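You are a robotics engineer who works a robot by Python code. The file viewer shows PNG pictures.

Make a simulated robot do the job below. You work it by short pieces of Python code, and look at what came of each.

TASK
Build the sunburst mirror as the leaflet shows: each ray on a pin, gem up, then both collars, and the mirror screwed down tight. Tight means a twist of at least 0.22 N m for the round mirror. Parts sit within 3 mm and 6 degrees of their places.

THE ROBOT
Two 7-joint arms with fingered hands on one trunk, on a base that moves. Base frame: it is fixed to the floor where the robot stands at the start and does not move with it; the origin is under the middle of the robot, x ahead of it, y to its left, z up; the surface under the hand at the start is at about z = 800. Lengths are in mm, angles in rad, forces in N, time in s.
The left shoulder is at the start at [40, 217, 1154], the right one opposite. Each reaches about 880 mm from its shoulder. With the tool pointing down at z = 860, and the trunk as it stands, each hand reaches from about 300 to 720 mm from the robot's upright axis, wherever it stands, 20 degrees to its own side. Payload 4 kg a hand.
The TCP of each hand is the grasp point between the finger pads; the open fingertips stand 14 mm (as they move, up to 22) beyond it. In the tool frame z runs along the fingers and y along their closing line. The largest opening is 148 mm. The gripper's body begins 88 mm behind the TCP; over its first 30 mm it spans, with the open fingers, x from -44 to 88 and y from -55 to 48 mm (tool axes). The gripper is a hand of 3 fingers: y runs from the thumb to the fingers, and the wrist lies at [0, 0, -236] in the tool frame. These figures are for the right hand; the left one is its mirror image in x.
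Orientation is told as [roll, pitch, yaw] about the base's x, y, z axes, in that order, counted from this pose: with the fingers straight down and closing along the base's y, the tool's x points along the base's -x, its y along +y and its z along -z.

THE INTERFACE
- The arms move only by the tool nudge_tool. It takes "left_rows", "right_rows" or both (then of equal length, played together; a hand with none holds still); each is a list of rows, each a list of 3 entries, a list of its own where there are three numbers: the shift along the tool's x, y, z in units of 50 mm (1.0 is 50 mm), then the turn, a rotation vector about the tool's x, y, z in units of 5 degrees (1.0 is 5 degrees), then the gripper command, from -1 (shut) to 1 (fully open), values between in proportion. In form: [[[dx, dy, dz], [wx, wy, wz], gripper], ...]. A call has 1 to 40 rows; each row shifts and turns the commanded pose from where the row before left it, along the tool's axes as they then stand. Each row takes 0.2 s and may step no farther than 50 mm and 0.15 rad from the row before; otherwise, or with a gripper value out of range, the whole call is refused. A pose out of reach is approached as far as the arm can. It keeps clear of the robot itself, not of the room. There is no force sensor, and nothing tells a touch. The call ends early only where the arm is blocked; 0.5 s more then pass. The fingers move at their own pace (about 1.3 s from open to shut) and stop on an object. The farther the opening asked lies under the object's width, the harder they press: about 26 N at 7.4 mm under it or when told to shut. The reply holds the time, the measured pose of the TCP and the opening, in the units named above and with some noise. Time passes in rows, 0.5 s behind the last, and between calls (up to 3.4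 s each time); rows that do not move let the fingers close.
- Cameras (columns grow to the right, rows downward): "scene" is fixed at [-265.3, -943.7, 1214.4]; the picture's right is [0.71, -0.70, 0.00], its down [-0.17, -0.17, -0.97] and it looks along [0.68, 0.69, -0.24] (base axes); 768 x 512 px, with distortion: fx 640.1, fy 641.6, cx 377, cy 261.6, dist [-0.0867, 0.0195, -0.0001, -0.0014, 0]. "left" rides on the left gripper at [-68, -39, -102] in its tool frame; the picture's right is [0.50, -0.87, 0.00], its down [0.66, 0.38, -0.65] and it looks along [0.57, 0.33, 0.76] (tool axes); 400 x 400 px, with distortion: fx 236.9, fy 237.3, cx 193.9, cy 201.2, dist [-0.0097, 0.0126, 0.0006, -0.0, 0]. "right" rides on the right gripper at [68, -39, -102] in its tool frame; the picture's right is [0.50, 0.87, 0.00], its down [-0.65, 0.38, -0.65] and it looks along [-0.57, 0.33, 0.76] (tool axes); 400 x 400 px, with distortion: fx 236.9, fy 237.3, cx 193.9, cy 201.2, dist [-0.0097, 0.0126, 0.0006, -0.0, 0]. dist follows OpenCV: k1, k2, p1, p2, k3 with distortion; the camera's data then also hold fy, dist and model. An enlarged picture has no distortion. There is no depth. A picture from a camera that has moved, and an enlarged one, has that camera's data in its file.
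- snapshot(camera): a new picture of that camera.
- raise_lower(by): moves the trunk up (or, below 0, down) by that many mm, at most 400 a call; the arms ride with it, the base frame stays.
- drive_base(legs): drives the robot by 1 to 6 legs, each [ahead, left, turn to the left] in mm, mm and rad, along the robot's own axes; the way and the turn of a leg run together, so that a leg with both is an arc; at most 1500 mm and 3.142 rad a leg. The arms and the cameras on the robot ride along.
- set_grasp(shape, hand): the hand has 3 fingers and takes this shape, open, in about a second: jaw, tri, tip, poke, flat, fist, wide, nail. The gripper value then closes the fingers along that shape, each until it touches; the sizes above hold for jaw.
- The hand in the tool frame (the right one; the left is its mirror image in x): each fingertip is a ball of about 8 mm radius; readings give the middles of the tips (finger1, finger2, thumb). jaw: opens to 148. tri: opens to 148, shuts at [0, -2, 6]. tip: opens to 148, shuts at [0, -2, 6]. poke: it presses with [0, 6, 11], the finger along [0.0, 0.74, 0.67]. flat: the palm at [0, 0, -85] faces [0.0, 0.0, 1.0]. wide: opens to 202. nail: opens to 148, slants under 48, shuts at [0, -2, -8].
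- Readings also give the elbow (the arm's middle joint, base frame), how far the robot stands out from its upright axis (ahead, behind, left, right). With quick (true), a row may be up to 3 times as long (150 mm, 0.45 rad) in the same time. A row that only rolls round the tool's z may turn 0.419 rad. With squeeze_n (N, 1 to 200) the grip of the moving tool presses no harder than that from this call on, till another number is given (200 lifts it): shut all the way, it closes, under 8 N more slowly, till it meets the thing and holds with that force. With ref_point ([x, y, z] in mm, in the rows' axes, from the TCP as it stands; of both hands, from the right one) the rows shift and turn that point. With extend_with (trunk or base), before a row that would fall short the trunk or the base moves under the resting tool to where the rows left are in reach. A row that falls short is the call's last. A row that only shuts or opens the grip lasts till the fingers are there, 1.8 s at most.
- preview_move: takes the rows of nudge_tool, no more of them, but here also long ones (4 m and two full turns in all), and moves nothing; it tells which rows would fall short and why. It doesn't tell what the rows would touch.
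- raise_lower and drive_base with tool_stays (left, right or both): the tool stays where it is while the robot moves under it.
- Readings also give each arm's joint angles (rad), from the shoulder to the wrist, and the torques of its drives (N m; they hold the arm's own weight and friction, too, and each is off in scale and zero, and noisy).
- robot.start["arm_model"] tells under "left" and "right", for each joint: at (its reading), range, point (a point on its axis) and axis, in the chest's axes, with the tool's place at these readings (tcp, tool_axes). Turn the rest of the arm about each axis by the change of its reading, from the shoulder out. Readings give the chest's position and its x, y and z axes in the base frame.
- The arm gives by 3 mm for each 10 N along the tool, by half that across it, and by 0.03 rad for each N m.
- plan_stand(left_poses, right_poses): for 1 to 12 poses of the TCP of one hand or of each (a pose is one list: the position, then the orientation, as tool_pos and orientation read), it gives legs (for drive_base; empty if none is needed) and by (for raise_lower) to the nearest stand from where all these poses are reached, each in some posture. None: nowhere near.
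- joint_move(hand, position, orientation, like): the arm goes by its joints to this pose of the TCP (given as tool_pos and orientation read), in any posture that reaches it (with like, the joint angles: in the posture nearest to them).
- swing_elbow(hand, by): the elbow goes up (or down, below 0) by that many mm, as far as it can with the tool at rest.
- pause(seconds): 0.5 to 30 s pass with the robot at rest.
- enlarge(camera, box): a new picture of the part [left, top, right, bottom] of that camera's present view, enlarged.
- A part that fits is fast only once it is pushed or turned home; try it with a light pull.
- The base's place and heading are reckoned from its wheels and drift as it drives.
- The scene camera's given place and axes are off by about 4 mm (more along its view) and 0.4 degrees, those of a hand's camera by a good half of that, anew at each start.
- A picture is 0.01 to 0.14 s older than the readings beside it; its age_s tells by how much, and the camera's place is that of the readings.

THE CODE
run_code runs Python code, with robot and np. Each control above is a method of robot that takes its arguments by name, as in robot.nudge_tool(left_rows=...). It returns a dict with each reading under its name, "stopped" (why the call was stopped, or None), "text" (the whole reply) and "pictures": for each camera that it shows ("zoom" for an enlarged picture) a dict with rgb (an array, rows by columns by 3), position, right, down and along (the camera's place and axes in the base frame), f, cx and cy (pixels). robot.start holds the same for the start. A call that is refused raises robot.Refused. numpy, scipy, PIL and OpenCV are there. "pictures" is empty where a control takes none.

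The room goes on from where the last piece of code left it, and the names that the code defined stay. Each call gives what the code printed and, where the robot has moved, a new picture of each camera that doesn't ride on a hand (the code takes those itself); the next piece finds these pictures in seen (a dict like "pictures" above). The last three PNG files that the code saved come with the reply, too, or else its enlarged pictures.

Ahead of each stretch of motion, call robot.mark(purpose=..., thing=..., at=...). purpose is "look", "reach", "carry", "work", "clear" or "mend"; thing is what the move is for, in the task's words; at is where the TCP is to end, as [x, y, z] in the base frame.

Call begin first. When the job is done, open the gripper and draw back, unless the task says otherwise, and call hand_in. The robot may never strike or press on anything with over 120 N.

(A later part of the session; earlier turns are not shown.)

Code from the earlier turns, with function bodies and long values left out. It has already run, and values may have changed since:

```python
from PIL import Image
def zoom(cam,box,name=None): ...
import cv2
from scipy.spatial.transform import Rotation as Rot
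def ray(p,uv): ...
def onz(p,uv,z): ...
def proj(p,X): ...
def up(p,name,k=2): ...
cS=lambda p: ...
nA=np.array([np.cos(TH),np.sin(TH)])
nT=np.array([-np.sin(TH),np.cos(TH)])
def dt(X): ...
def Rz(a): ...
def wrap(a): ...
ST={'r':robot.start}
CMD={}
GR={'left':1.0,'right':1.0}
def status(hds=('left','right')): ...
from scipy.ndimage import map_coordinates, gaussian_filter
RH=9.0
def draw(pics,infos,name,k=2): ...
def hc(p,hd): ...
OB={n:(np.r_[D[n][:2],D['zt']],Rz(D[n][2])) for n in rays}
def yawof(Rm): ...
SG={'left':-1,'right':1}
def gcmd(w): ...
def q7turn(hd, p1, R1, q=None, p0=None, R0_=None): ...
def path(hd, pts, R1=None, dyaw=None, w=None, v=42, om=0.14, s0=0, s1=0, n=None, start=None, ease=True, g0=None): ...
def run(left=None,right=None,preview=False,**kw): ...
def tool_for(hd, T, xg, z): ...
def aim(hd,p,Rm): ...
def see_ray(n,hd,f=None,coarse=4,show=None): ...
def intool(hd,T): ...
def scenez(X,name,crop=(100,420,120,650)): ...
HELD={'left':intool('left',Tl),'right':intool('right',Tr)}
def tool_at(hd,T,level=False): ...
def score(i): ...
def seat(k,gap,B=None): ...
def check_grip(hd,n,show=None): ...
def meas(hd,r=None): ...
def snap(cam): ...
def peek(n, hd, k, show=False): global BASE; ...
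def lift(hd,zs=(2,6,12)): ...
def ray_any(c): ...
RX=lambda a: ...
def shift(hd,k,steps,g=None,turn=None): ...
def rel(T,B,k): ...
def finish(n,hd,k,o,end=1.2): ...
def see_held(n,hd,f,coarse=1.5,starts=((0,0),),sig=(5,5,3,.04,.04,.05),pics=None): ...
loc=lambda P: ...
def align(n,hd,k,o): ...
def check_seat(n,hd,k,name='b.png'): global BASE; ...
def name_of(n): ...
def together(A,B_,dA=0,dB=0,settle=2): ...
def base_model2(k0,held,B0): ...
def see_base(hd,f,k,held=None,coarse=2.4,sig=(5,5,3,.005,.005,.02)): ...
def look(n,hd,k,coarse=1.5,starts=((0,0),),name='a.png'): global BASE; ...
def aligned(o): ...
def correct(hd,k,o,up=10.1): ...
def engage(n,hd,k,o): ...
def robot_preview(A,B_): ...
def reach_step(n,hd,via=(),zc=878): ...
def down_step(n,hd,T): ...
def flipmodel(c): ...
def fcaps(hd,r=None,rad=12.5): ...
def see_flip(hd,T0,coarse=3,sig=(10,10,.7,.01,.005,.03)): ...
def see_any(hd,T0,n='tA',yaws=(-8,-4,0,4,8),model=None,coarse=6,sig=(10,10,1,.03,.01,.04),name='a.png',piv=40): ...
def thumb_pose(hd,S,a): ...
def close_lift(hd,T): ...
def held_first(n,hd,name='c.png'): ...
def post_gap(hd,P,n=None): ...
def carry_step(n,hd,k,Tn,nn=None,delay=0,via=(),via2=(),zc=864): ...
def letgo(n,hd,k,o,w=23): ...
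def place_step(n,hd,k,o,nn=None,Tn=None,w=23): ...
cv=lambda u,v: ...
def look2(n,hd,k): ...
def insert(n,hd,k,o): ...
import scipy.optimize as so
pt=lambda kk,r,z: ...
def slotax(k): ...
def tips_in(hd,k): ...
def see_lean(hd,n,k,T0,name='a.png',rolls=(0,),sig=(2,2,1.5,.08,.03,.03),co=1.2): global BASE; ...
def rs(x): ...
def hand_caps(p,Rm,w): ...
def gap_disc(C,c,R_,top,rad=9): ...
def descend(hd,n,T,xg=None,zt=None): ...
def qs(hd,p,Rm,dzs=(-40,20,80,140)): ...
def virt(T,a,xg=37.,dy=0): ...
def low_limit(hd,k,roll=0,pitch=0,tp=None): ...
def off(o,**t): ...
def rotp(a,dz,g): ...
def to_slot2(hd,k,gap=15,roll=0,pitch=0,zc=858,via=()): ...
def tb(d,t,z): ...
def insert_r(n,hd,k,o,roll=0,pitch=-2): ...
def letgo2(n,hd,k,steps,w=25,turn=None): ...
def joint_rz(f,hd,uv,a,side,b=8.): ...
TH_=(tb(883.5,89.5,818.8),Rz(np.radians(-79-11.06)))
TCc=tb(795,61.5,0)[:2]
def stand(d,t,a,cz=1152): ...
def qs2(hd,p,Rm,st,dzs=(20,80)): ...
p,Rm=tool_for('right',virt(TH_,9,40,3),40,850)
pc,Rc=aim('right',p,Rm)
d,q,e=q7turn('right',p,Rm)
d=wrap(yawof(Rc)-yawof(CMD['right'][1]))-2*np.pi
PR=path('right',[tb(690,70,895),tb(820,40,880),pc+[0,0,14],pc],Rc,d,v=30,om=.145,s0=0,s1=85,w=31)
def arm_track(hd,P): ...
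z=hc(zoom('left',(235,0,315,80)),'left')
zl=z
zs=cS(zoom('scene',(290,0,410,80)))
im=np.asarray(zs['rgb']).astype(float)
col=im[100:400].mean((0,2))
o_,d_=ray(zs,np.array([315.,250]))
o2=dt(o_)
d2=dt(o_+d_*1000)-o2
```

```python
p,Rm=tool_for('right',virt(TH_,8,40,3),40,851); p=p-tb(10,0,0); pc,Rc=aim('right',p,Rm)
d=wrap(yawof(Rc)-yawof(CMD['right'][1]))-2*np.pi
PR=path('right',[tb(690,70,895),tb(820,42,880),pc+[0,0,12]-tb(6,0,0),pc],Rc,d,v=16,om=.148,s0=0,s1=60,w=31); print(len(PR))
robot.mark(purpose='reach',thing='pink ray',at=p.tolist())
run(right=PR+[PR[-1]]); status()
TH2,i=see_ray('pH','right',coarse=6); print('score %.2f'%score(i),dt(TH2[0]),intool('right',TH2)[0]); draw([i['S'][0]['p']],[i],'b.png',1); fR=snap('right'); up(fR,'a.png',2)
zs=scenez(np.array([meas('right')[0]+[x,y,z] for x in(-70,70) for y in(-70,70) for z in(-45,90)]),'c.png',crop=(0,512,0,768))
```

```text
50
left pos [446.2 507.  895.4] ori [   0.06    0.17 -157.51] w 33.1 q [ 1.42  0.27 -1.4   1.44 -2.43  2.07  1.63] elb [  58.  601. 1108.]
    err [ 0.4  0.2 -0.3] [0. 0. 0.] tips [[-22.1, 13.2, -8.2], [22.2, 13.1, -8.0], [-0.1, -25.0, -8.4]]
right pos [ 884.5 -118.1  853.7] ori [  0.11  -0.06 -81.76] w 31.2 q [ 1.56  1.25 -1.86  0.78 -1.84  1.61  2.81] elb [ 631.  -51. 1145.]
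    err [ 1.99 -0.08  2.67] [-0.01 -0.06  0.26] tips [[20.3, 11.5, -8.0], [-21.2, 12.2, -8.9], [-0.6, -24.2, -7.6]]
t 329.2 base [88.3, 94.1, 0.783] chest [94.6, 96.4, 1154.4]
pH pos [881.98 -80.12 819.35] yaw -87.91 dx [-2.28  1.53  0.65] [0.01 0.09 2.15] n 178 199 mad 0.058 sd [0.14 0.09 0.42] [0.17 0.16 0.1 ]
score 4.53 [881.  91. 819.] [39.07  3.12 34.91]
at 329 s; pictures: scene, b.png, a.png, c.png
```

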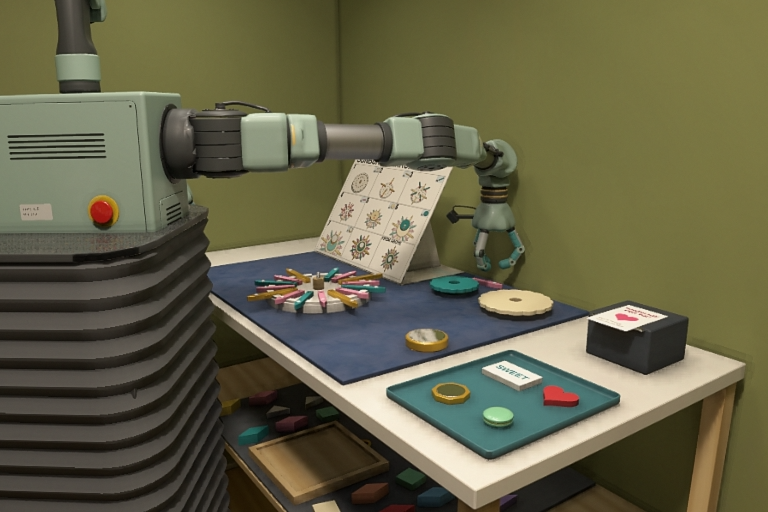

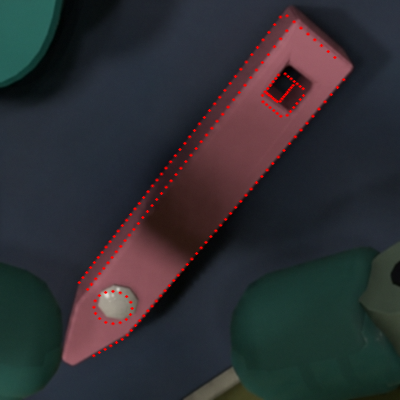

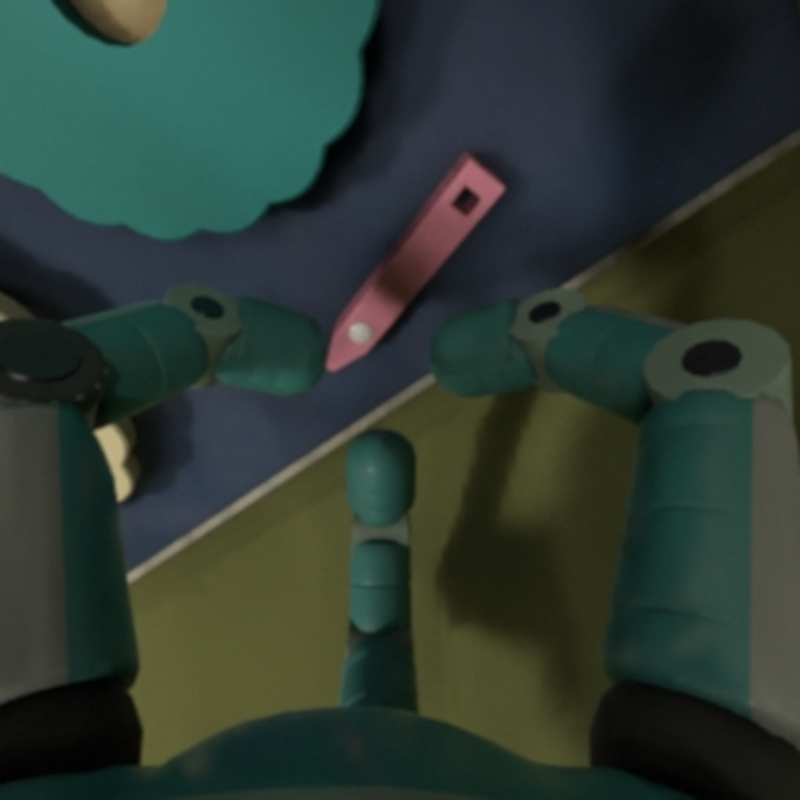

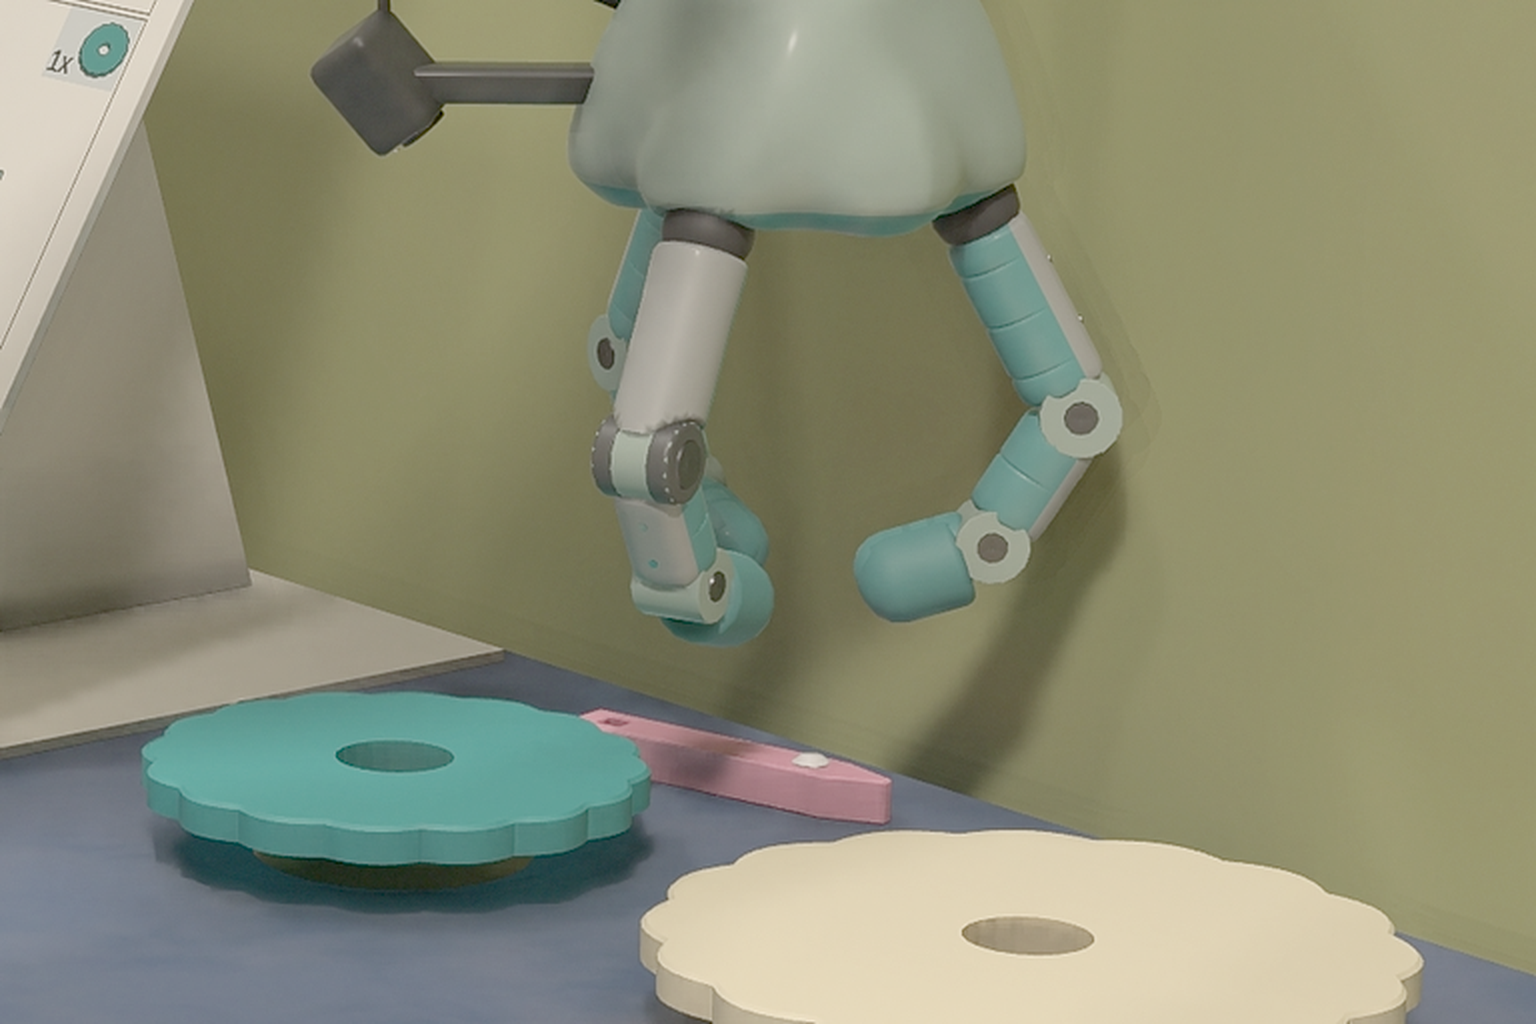

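```python
OB['pH']=(TH2[0],Rz(np.radians(-87.5)))
TH2,i=see_ray('pH','right',coarse=3); OB['pH']=TH2; TH2,i=see_ray('pH','right',coarse=2); print('score %.2f'%score(i),dt(TH2[0]),intool('right',TH2)[0]); draw([i['S'][0]['p']],[i],'b.png',1); OB['pH']=TH2
fR=snap('right')
# register the scene picture on the ray's gem and tip
ref=[(TH2[0]+TH2[1]@[52.5,0,1.2],(810/2,760/2)),(TH2[0],(616/2,721/2))]
offS=np.mean([np.array(uv)-proj(zs,X[None])[0] for X,uv in ref],0); print(offS)
def wallview(p,dw,off=(0,0)):
    ts=np.arange(70,-40,-.4); z_=np.arange(900,780,-.4); TT,ZZ=np.meshgrid(ts,z_)
    X=np.stack([dw*nA[0]+TT*nT[0],dw*nA[1]+TT*nT[1],ZZ],-1).reshape(-1,3); uv=(proj(p,X)+off).reshape(*TT.shape,2).astype(np.float32)
    return cv2.remap(np.asarray(p['rgb']).astype(np.uint8),uv[...,0],uv[...,1],cv2.INTER_CUBIC)
rows=[]
for dw in(950,960,970,980):
    a=wallview(fR,dw).astype(float).mean(2); b=wallview(zs,dw,offS).astype(float).mean(2)
    nrm=lambda x:np.clip((x-np.percentile(x,5))/(np.percentile(x,90)-np.percentile(x,5)),0,1)*255
    rows.append(np.vstack([np.stack([nrm(a)]*3,-1),np.stack([nrm(b)]*3,-1),np.stack([nrm(a),nrm(b),nrm(b)],-1)]))
Image.fromarray(np.hstack(rows).astype(np.uint8)).save('a.png')
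```

```text
pH pos [881.85 -78.45 819.66] yaw -87.83 dx [-0.14  1.67  0.96] [ 0.    0.1  -0.33] n 200 202 mad 0.048 sd [0.11 0.08 0.32] [0.16 0.16 0.09]
pH pos [881.81 -78.45 819.68] yaw -87.84 dx [-0.03  0.    0.98] [-0.    0.11 -0.  ] n 199 202 mad 0.047 sd [0.11 0.08 0.32] [0.16 0.16 0.09]
score 5.09 [880.  92. 820.] [40.74  3.19 34.59]
[9.25 6.92]
at 329 s; pictures: b.png, a.png
```

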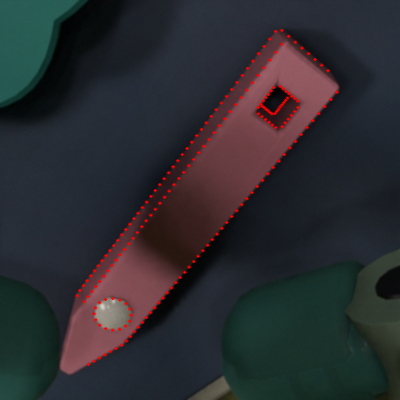

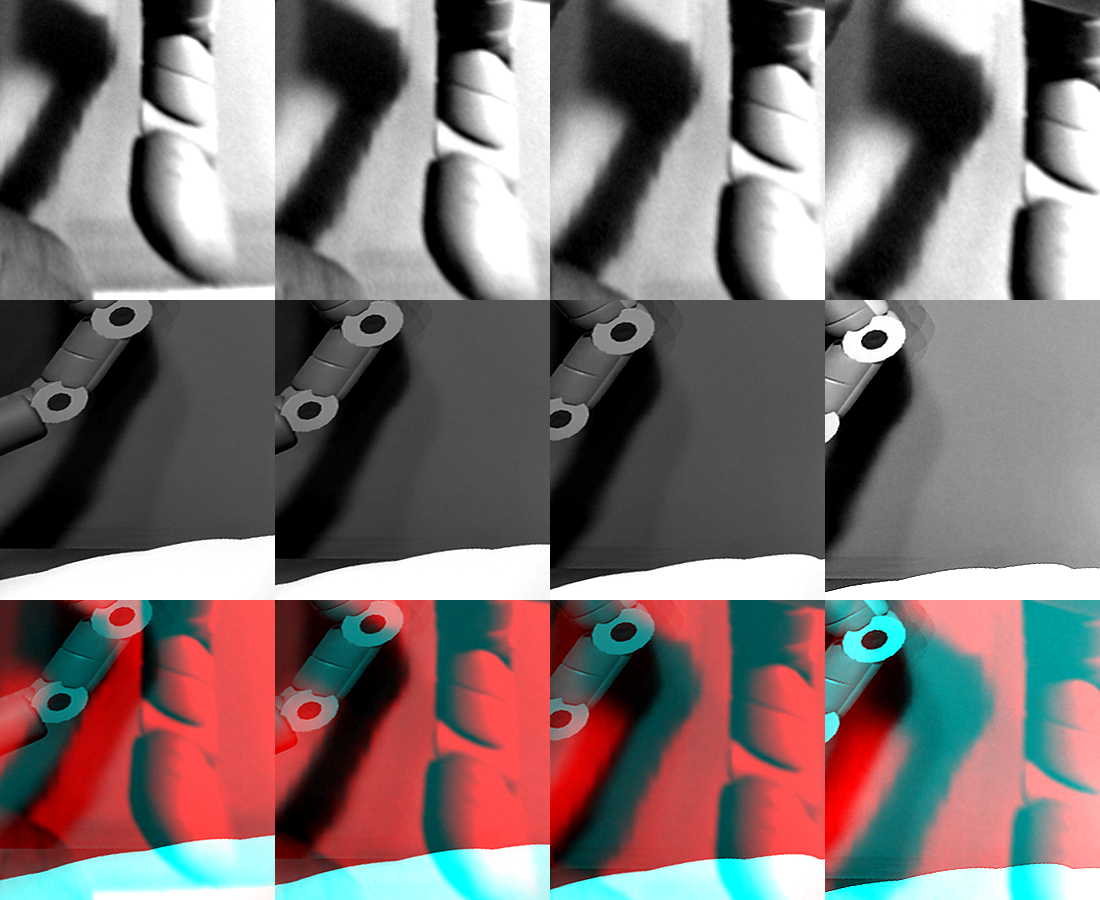

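```python
def rim_pts(f,c,R_,z,a0,a1,n=60,dr=8):
    out=[]; im=np.asarray(f['rgb']).astype(float)
    for a in np.radians(np.linspace(a0,a1,n)):
        rr=np.arange(R_-dr,R_+dr,.1); X=np.stack([c[0]+rr*np.cos(a),c[1]+rr*np.sin(a),np.full(len(rr),z)],1); uv=proj(f,X)
        if (uv<2).any() or (uv[:,0]>im.shape[1]-3).any() or (uv[:,1]>im.shape[0]-3).any(): continue
        v=np.stack([map_coordinates(im[...,k],[uv[:,1],uv[:,0]],order=1) for k in range(3)],1); g=np.linalg.norm(gaussian_filter(v,(3,0),order=(1,0)),axis=1); j=g.argmax(); out.append(np.r_[X[j],g[j]])
    return np.array(out)
zc2=zoom('right',(0,0,210,210)); zc2=hc(zc2,'right')
E=rim_pts(zc2,TCc,53,830.6,-75,20,80,6); E=E[E[:,3]>.3]
s=so.least_squares(lambda x:np.hypot(*(E[:,:2]-x[:2]).T)-53.2,TCc,loss='soft_l1'); print('centre',s.x,dt(np.r_[s.x,0]),np.percentile(np.hypot(*(E[:,:2]-s.x).T),[2,50,98]))
def gap_pts(C,E,top=830.6,rad=8):
    return min((np.hypot(np.hypot(*(E[:,:2]-c[:2]).T),max(c[2]-top,top-8.5-c[2],0))).min() for c in C)-rad
def caps2(p,Rm,w):
    rho=(w+16)/2; C=[]
    for a in(30,150,270):
        u=np.array([np.cos(np.radians(a)),np.sin(np.radians(a)),0]); t=u*rho+[0,-.5,-8]; j=t+u*20.5+[0,0,-7.3]; k=j+u*17+[0,0,-29]
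        C+=[p+Rm@(t+(j-t)*s_) for s_ in np.linspace(0,1,6)]+[p+Rm@(j+(k-j)*s_) for s_ in np.linspace(0,1,12)]
    return np.array(C)
for xg in(38,40,42):
  for a in(4,6,8):
    for dy in(1.5,2.5):
        p,Rm=tool_for('right',virt(TH2,a,xg,dy),xg,811); C=caps2(p,Rm,31)
        print(xg,a,dy,'collar %.1f wall %.0f'%(gap_pts(C,E),max(dt(c)[0] for c in C)+13),[(TH2[1].T@(C[j]-TH2[0]))[:2].round(1).tolist() for j in(0,18,36)])
```

```text
centre [791.7  -88.57] [794.  65.   0.] [51.41 53.33 54.45]
38 4 1.5 collar -1.7 wall 953 [[16.6, 16.5], [57.2, 19.3], [39.3, -17.3]]
38 4 2.5 collar -1.0 wall 954 [[16.6, 17.5], [57.2, 20.3], [39.3, -16.3]]
38 6 1.5 collar -0.8 wall 954 [[16.0, 15.7], [56.5, 20.0], [40.0, -17.2]]
38 6 2.5 collar -0.2 wall 955 [[16.0, 16.7], [56.5, 21.0], [40.0, -16.2]]
38 8 1.5 collar 0.1 wall 956 [[15.6, 15.0], [55.9, 20.6], [40.6, -17.1]]
38 8 2.5 collar 0.8 wall 957 [[15.6, 16.0], [55.9, 21.6], [40.6, -16.1]]
40 4 1.5 collar -0.7 wall 953 [[18.6, 16.5], [59.2, 19.3], [41.3, -17.3]]
40 4 2.5 collar 0.0 wall 954 [[18.6, 17.5], [59.2, 20.3], [41.3, -16.3]]
40 6 1.5 collar 0.3 wall 955 [[18.0, 15.7], [58.5, 20.0], [42.0, -17.2]]
40 6 2.5 collar 1.0 wall 956 [[18.0, 16.7], [58.5, 21.0], [42.0, -16.2]]
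40 8 1.5 collar 1.3 wall 956 [[17.6, 15.0], [57.9, 20.6], [42.6, -17.1]]
40 8 2.5 collar 2.0 wall 957 [[17.6, 16.0], [57.9, 21.6], [42.6, -16.1]]
42 4 1.5 collar 0.4 wall 954 [[20.6, 16.5], [61.2, 19.3], [43.3, -17.3]]
42 4 2.5 collar 1.1 wall 955 [[20.6, 17.5], [61.2, 20.3], [43.3, -16.3]]
42 6 1.5 collar 1.5 wall 955 [[20.0, 15.7], [60.5, 20.0], [44.0, -17.2]]
42 6 2.5 collar 2.2 wall 956 [[20.0, 16.7], [60.5, 21.0], [44.0, -16.2]]
42 8 1.5 collar 2.6 wall 956 [[19.6, 15.0], [59.9, 20.6], [44.6, -17.1]]
42 8 2.5 collar 3.3 wall 957 [[19.6, 16.0], [59.9, 21.6], [44.6, -16.1]]
at 329 s; pictures: 1640_zoom.png
```

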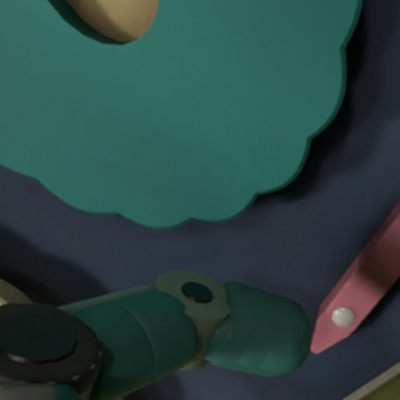

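```python
def goal(T,z): return aim('right',*tool_for('right',virt(T,6,41,2.2),41,z))
pc,Rc=goal(TH2,825); robot.mark(purpose='reach',thing='pink ray',at=tool_for('right',virt(TH2,6,41,2.2),41,811)[0].tolist())
P=path('right',[pc+[0,0,10],pc],Rc,v=12,w=30); run(right=P+[P[-1]])
T=check_grip('right','pH'); t,Rh=intool('right',T); print(t+Rh@[41,0,0],dt(meas('right')[0]))
pc,Rc=goal(T,T[0][2]-8.3); dlt=pc-CMD['right'][0]; print(dlt); assert np.hypot(*dlt[:2])<3.5 and -18<dlt[2]<-10
c=CMD['right']; run(right=[(c[0]+np.r_[dlt[:2]*.8,dlt[2]*s],c[1],GR['right']) for s in(.08,.3,.6,.85,1,1)])
TH2=check_grip('right','pH',show='b.png'); t,Rh=intool('right',TH2); print(t+Rh@[41,0,0]); status(); up(snap('right'),'a.png',2)
```

```text
pH pos [882.39 -78.29 818.24] yaw -87.80 dx [ 0.58  0.16 -0.46] [0.08 0.04 0.04] n 180 182 mad 0.043 sd [0.1  0.07 0.27] [0.15 0.16 0.1 ]
   in tool [40.09 -3.02  4.19] yaw off 5.9
[-0.69 -7.26  4.24] [897.  56. 822.]
[  0.26  -0.88 -12.49]
pH pos [880.86 -77.56 820.08] yaw -87.78 dx [-1.53  0.73  1.38] [-0.01  0.08  0.02] n 186 186 mad 0.042 sd [0.1  0.07 0.24] [0.15 0.16 0.1 ]
   in tool [41.22 -2.58 -8.57] yaw off 6.0
[ 0.44 -6.85 -8.56]
left pos [446.3 506.9 895.3] ori [   0.06    0.17 -157.51] w 33.1 q [ 1.42  0.27 -1.4   1.44 -2.43  2.07  1.63] elb [  58.  601. 1108.]
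    err [ 0.5  0.1 -0.4] [0. 0. 0.] tips [[-22.1, 13.2, -8.2], [22.2, 13.1, -8.0], [-0.1, -25.0, -8.4]]
right pos [ 889.3  -117.99  811.53] ori [  0.06  -0.06 -81.76] w 31.2 q [ 1.41  1.18 -1.82  0.64 -1.72  1.52  2.76] elb [ 634.  -28. 1121.]
    err [0.35 0.08 2.22] [0.05 0.08 0.26] tips [[20.3, 11.5, -8.0], [-21.2, 12.2, -8.9], [-0.6, -24.2, -7.6]]
t 331.9 base [88.3, 94.1, 0.783] chest [94.7, 96.4, 1154.4]
at 332 s; pictures: scene, b.png, a.png
```

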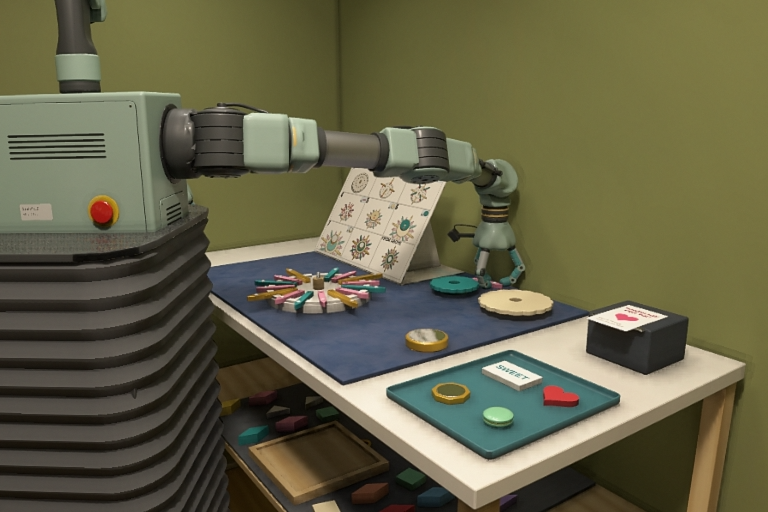

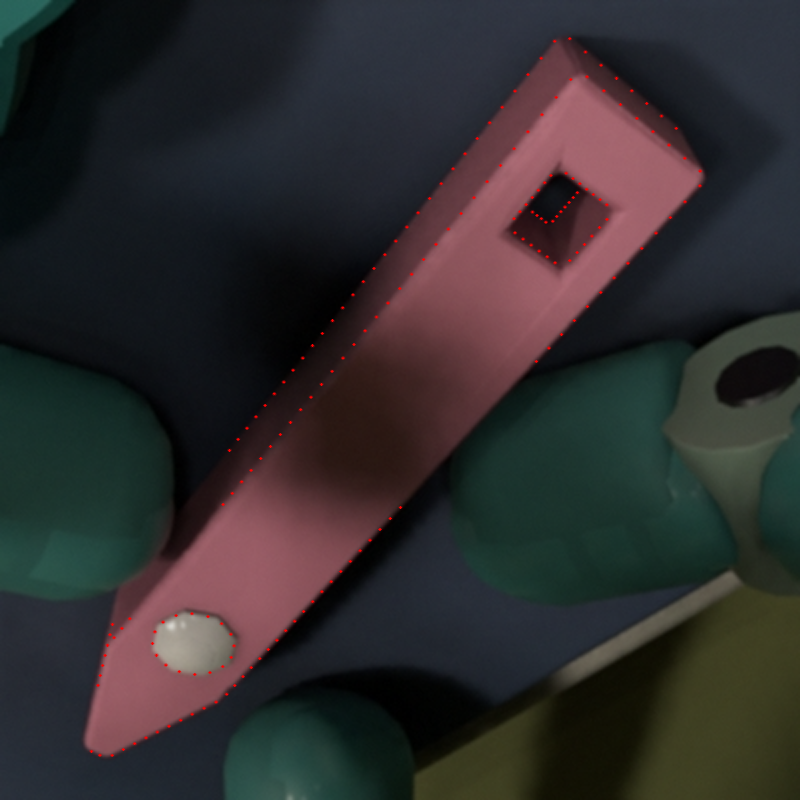

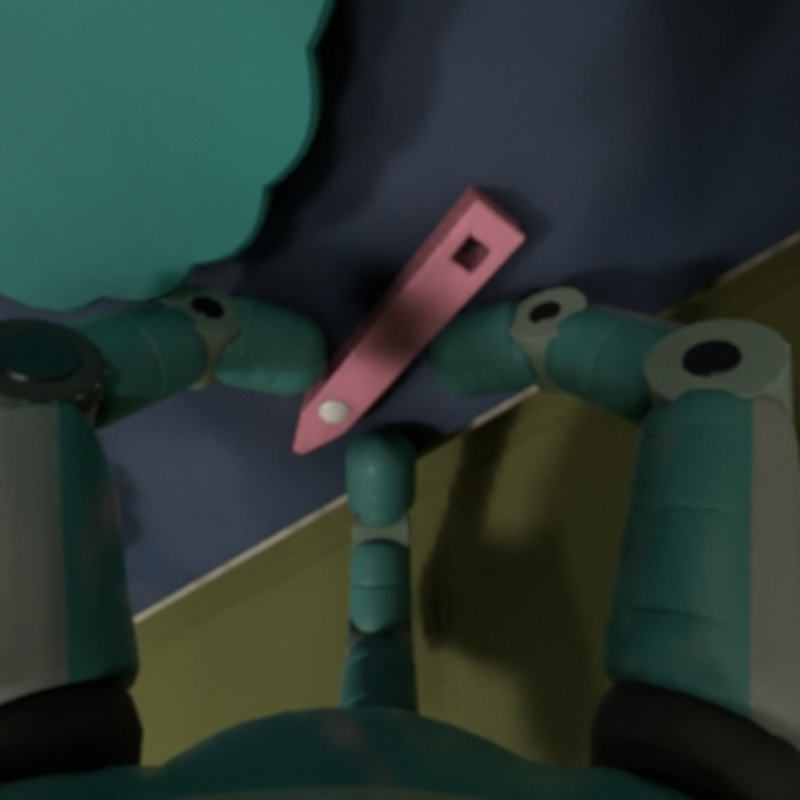

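```python
c=CMD['right']; gp=c[0]+c[1]@[0,-6.85,0]
def rotp(a,sx,sy,dz,g): Q=Rz(np.radians(a)); return (gp+Q@(c[0]-gp)+[0,0,dz]+c[1][:,0]*sx+c[1][:,1]*sy,Q@c[1],g)
P=[rotp(-1.5,.3,-.4,0,gcmd(25)),rotp(-4,1.2,-.9,0,gcmd(25)),rotp(-6,2,-1.3,0,-1)]+[rotp(-6,2,-1.3,0,-1)]*3+[rotp(-6,2,-1.3,z,-1) for z in(1.5,4,8,14)]
HELD['right']=(np.array([39.,-5,-8]),np.diag([-1.,1,-1]))
robot.mark(purpose='reach',thing='pink ray',at=meas('right')[0].tolist())
run(right=P,squeeze_n=5); print('w',ST['r']['right_width'],ST['r']['right_fingertips']); T=held_first('pH','right')
for ro in(0,-3,-6,-9,3): print(ro,low_limit('right',3,ro,-2).round(1))
```

```text
w 15.1 [[9.7, 7.9, -8.9], [-9.9, 8.1, -8.9], [-0.2, -17.5, -7.8]]
held pH score 5.52 mad 0.058 in tool [40.16 -5.69 -8.47] ypr [-87.83  -1.79  -0.38]
0 [4.  1.5 5. ]
-3 [5.3 2.2 3.1]
-6 [6.5 3.  1.8]
-9 [7.8 3.7 1.2]
3 [2.7 0.8 6.8]
at 334 s; pictures: scene, c.png
```

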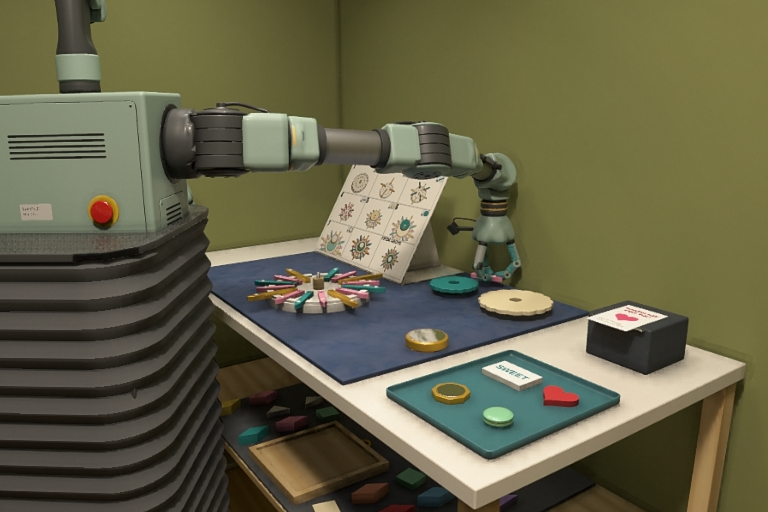

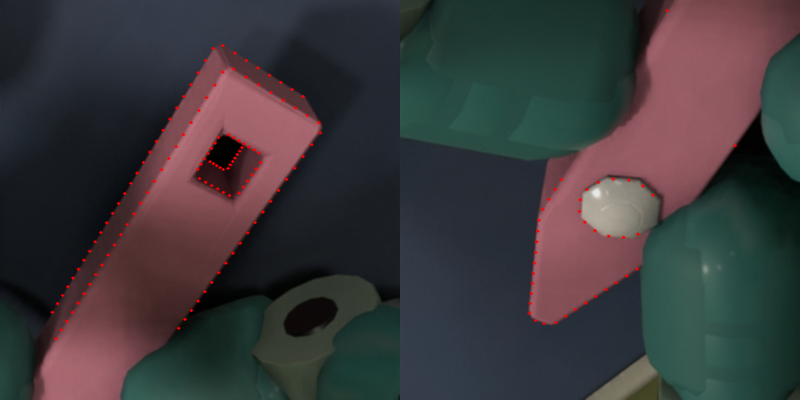

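```python
T0=seat(3,14.5); Rr=T0[1]@Rot.from_euler('xy',[-1,-2],degrees=True).as_matrix(); foot=T0[0]-T0[1]@[0,0,RH]
p,Rm=tool_at('right',(foot+Rr@[0,0,RH],Rr)); d,q,e=q7turn('right',p,Rm); print(np.degrees(d),q,e); pc,Rc=aim('right',p,Rm); s=CMD['right'][0]
d=wrap(yawof(Rc)-yawof(CMD['right'][1])); assert d>2
PR=path('right',[np.r_[s[:2],856],tb(700,85,862),tb(620,190,860),np.r_[pc[:2],857],pc],Rc,d,v=34,s0=60,s1=10)
print(len(PR),post_gap('right',PR,'pH')); print([x for x in arm_track('right',PR)[:8]]); run(right=PR,preview=True)
robot.mark(purpose='carry',thing='pink ray',at=p.tolist())
run(right=PR+[PR[-1]]*2); status(); assert ST['r']['right_width']>5
T,B,o=look('pH','right',3,coarse=4.2); T,B,o=look('pH','right',3,coarse=.6); print(low_limit('right',3,o['roll'],o['pitch']))
```

```text
143.94104359213742 [ 1.59  1.02 -1.85  2.   -2.15  1.58  1.9 ] 0.0006524438701906282
22 6.248747477615741
[([893.0, 55.0, 835.0], [840.0, 113.0, 937.0]), ([882.0, 57.0, 853.0], [828.0, 115.0, 955.0]), ([851.0, 62.0, 857.0], [796.0, 117.0, 959.0]), ([829.0, 65.0, 858.0], [766.0, 112.0, 960.0]), ([807.0, 69.0, 859.0], [738.0, 107.0, 961.0]), ([785.0, 72.0, 859.0], [712.0, 100.0, 961.0]), ([763.0, 75.0, 860.0], [686.0, 93.0, 962.0]), ([741.0, 79.0, 861.0], [662.0, 86.0, 963.0])]
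preview 22 every row is in reach
right fingertips at the last pose, as now bent (base frame): [[597.0, 176.0, 853.0], [608.0, 192.0, 853.0], [624.0, 170.0, 852.0]]
left pos [446.2 506.8 895.3] ori [   0.06    0.17 -157.51] w 33.1 q [ 1.43  0.27 -1.4   1.44 -2.43  2.06  1.64] elb [  59.  599. 1107.]
    err [ 0.4  0.  -0.4] [0. 0. 0.] tips [[-22.1, 13.2, -8.2], [22.2, 13.1, -8.0], [-0.1, -25.0, -8.4]]
right pos [610.8 179.5 844.1] ori [-0.29 -0.46 56.04] w 15.0 q [ 1.24  1.04 -1.38  2.03 -2.38  1.89  1.74] elb [ 632.   17. 1095.]
    err [ 2.16 -0.6   0.05] [0.08 0.02 0.15] tips [[9.7, 7.9, -8.9], [-9.9, 8.1, -8.9], [0.1, -17.5, -7.7]]
t 340.4 base [88.3, 94.1, 0.783] chest [94.9, 97.1, 1152.4]
held pH score 3.41 mad 0.054 in tool [40.17 -5.29 -7.03] ypr [56.26 -3.71 -2.81]
base [562.06  97.64 829.66] ypr [-11.56   0.1   -0.03] n 229 mad 0.117 score 3.93
   REL rad -3.91 lat -0.88 up 12.36 slat -0.64 sup 15.18 yaw 0.32 pitch -3.77 roll -2.89
held pH score 3.36 mad 0.063 in tool [40.14 -5.18 -6.7 ] ypr [56.17 -4.01 -2.97]
base [562.15  97.66 829.66] ypr [-11.48   0.16  -0.03] n 199 mad 0.104 score 3.80
   REL rad -3.90 lat -0.80 up 12.05 slat -0.68 sup 15.13 yaw 0.16 pitch -4.10 roll -3.11
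[2.68 0.07 2.83]
at 340 s; pictures: scene, a.png
```

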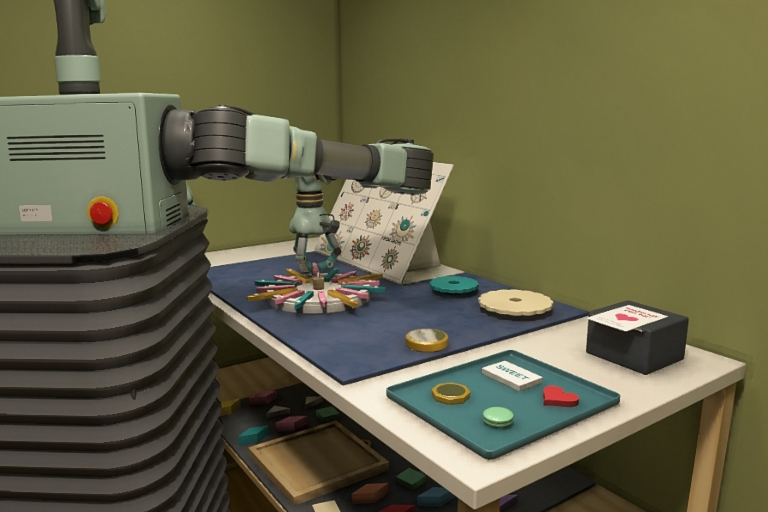

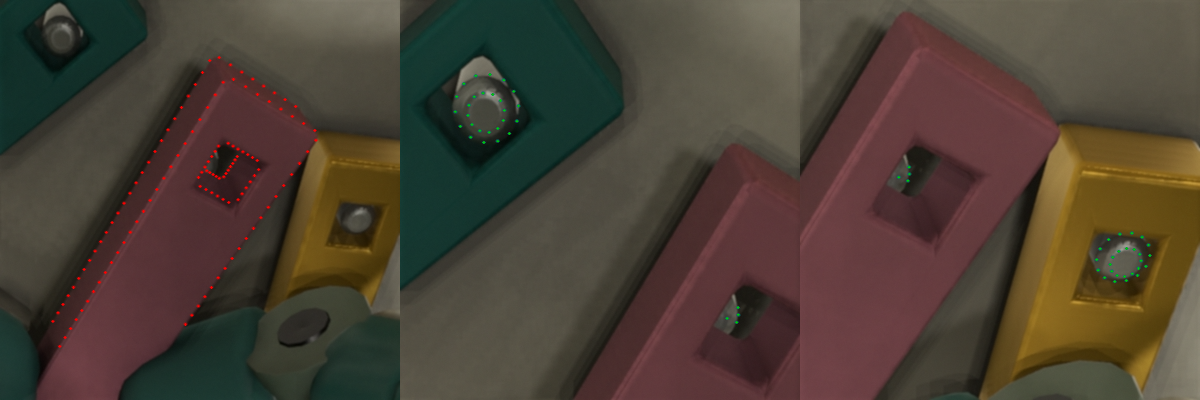

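```python
o=insert_r('pH','right',3,o,roll=-2.5,pitch=-2.5)
o=letgo2('pH','right',3,[(-.4*o['rad'],-.5*(o['slat']+.05),-.3)],w=24)
```

```text
held pH score 3.69 mad 0.064 in tool [40.21 -5.35 -6.85] ypr [56.32 -2.22 -2.65]
base [560.21  95.81 829.43] ypr [-11.51  -0.05  -0.13] n 202 mad 0.129 score 3.81
   REL rad 0.35 lat 0.35 up 10.14 slat 0.60 sup 11.89 yaw 0.32 pitch -2.33 roll -2.56
held pH score 3.44 mad 0.041 in tool [40.15 -5.53 -7.84] ypr [55.96 -1.09 -1.98]
base [560.38  96.29 829.61] ypr [-11.48  -0.02  -0.03] n 221 mad 0.107 score 3.65
   REL rad -0.56 lat 0.44 up 6.78 slat 0.40 sup 7.61 yaw -0.06 pitch -1.10 roll -1.95
held pH score 3.50 mad 0.044 in tool [39.88 -4.68 -9.55] ypr [54.79  1.34 -2.87]
base [561.95  96.12 829.77] ypr [-12.16  -0.06   0.07] n 189 mad 0.142 score 3.50
   REL rad 0.11 lat 1.20 up 6.11 slat 0.79 sup 5.04 yaw -0.55 pitch 1.43 roll -2.84
held pH score 3.60 mad 0.055 in tool [ 39.7   -4.41 -11.25] ypr [54.69  4.08 -4.35]
base [561.02  96.31 830.98] ypr [-12.16  -0.1    0.09] n 182 mad 0.131 score 3.53
   REL rad 0.20 lat 0.88 up 6.38 slat 0.39 sup 3.23 yaw -0.65 pitch 4.20 roll -4.30
held pH score 3.60 mad 0.068 in tool [ 39.64  -4.4  -12.34] ypr [55.55  5.3  -6.49]
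base [561.9   97.21 829.61] ypr [-12.04   0.05   0.05] n 182 mad 0.157 score 3.53
   REL rad 0.11 lat 0.54 up 6.86 slat 0.61 sup 2.87 yaw 0.09 pitch 5.32 roll -6.55
held pH score 3.60 mad 0.082 in tool [ 39.57  -4.21 -12.96] ypr [55.73  5.81 -7.12]
base [562.03  97.08 829.72] ypr [-11.45  -0.02  -0.13] n 194 mad 0.105 score 3.62
   REL rad -0.57 lat -0.53 up 7.87 slat -0.76 sup 3.59 yaw -0.30 pitch 5.71 roll -7.06
held pH score 3.36 mad 0.053 in tool [ 39.71  -5.24 -10.97] ypr [56.52 -0.03 -4.91]
base [560.68  97.31 829.7 ] ypr [-11.43  -0.02  -0.05] n 221 mad 0.099 score 3.64
   REL rad -0.29 lat -0.56 up 4.13 slat -0.23 sup 4.19 yaw 0.45 pitch -0.07 roll -4.87
Traceback (most recent call last):
  File "code163", line 1, in <module>
    o=insert_r('pH','right',3,o,roll=-2.5,pitch=-2.5)
  File "code140", line 22, in insert_r
    raise RuntimeError('not in')
RuntimeError: not in
at 348 s; pictures: scene, a.png
```

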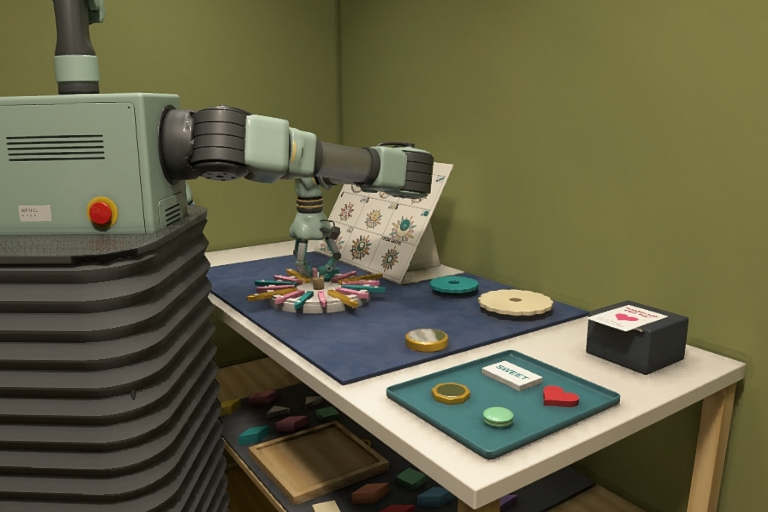

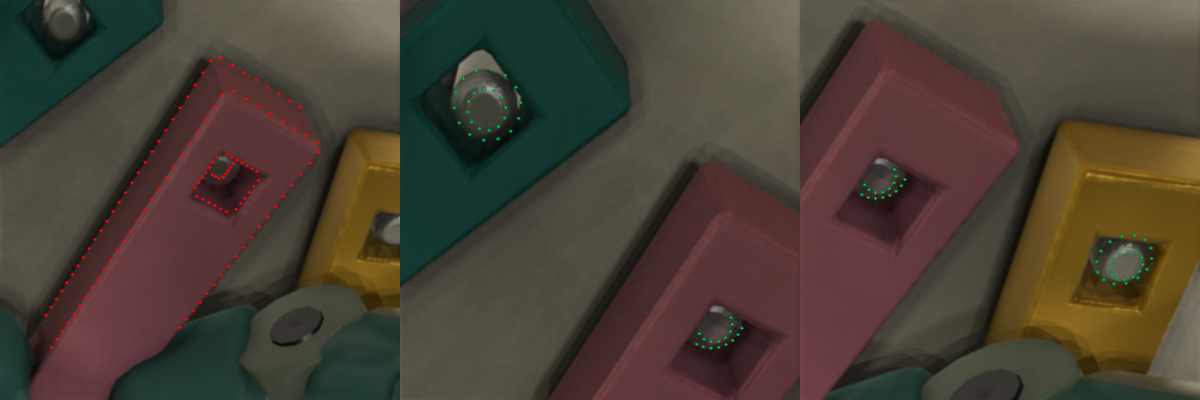

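```python
o=letgo2('pH','right',3,[(.1,.2,0)],w=25); up(snap('right'),'a.png',2); status()
```

```text
base [561.66  96.91 828.36] ypr [-11.09   0.32  -0.21] n 249 mad 0.112 score 3.65
   REL rad -0.53 lat -0.55 up -0.15 slat -0.67 sup 0.38 yaw -0.16 pitch -0.71 roll -0.23
left pos [446.2 507.  895.5] ori [   0.06    0.17 -157.51] w 33.1 q [ 1.43  0.27 -1.4   1.44 -2.43  2.06  1.64] elb [  59.  600. 1106.]
    err [ 0.4  0.2 -0.2] [0. 0. 0.] tips [[-22.1, 13.2, -8.2], [22.2, 13.1, -8.0], [-0.1, -25.0, -8.4]]
right pos [612.08 182.67 841.61] ori [-0.23 -3.15 56.67] w 24.5 q [ 1.22  1.06 -1.36  2.05 -2.4   1.85  1.76] elb [ 633.   15. 1091.]
    err [ 0.85 -0.64 -1.4 ] [-0.07  0.04 -0.05] tips [[16.8, 12.0, -7.5], [-15.6, 11.2, -7.7], [-0.2, -20.7, -7.9]]
t 350.6 base [88.3, 94.1, 0.783] chest [94.6, 98.3, 1153.0]
at 351 s; pictures: scene, b.png, a.png
```

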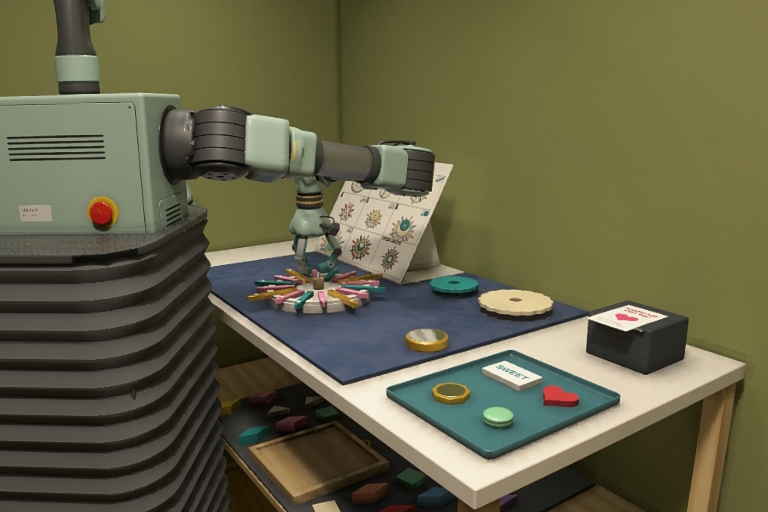

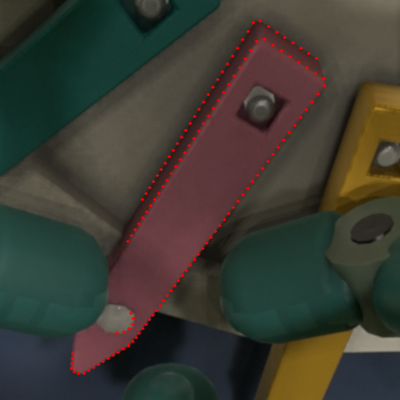

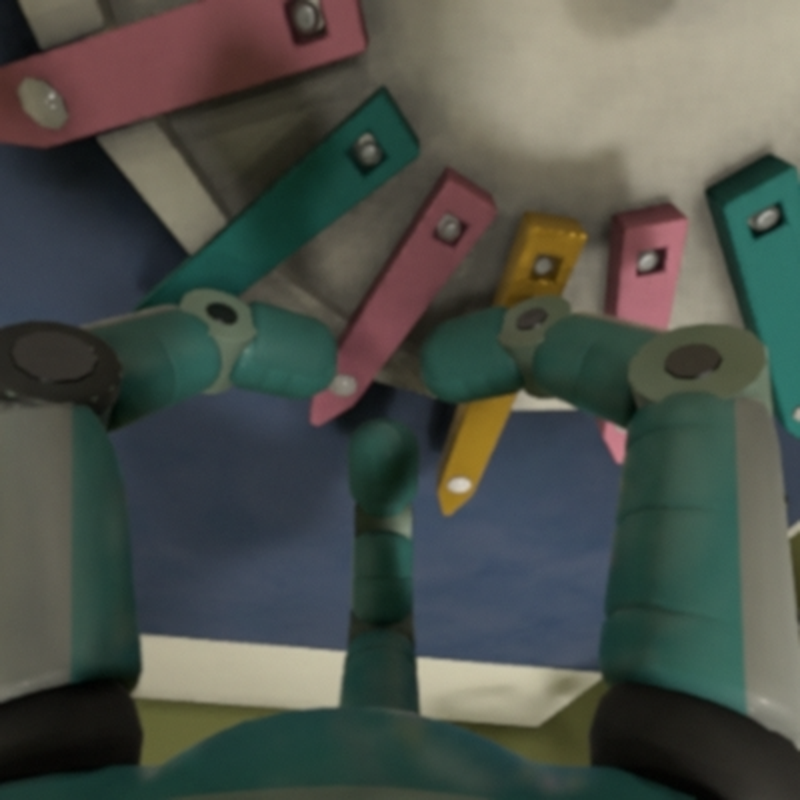

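```python
def bright(z,name,k=1.5):
    im=np.asarray(z['rgb']).astype(np.uint8); Image.fromarray((np.sqrt(im/255.)*255).astype(np.uint8)).resize((int(im.shape[1]*k),int(im.shape[0]*k)),Image.LANCZOS).save(name)
z1=cS(zoom('scene',(318,195,450,283))); bright(z1,'a.png',2)
z2=cS(zoom('scene',(250,240,390,333))); bright(z2,'b.png',2)
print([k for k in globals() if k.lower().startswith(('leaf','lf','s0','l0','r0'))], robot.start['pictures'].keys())
```

```text
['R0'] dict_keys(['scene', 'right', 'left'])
at 351 s; pictures: a.png, b.png
```

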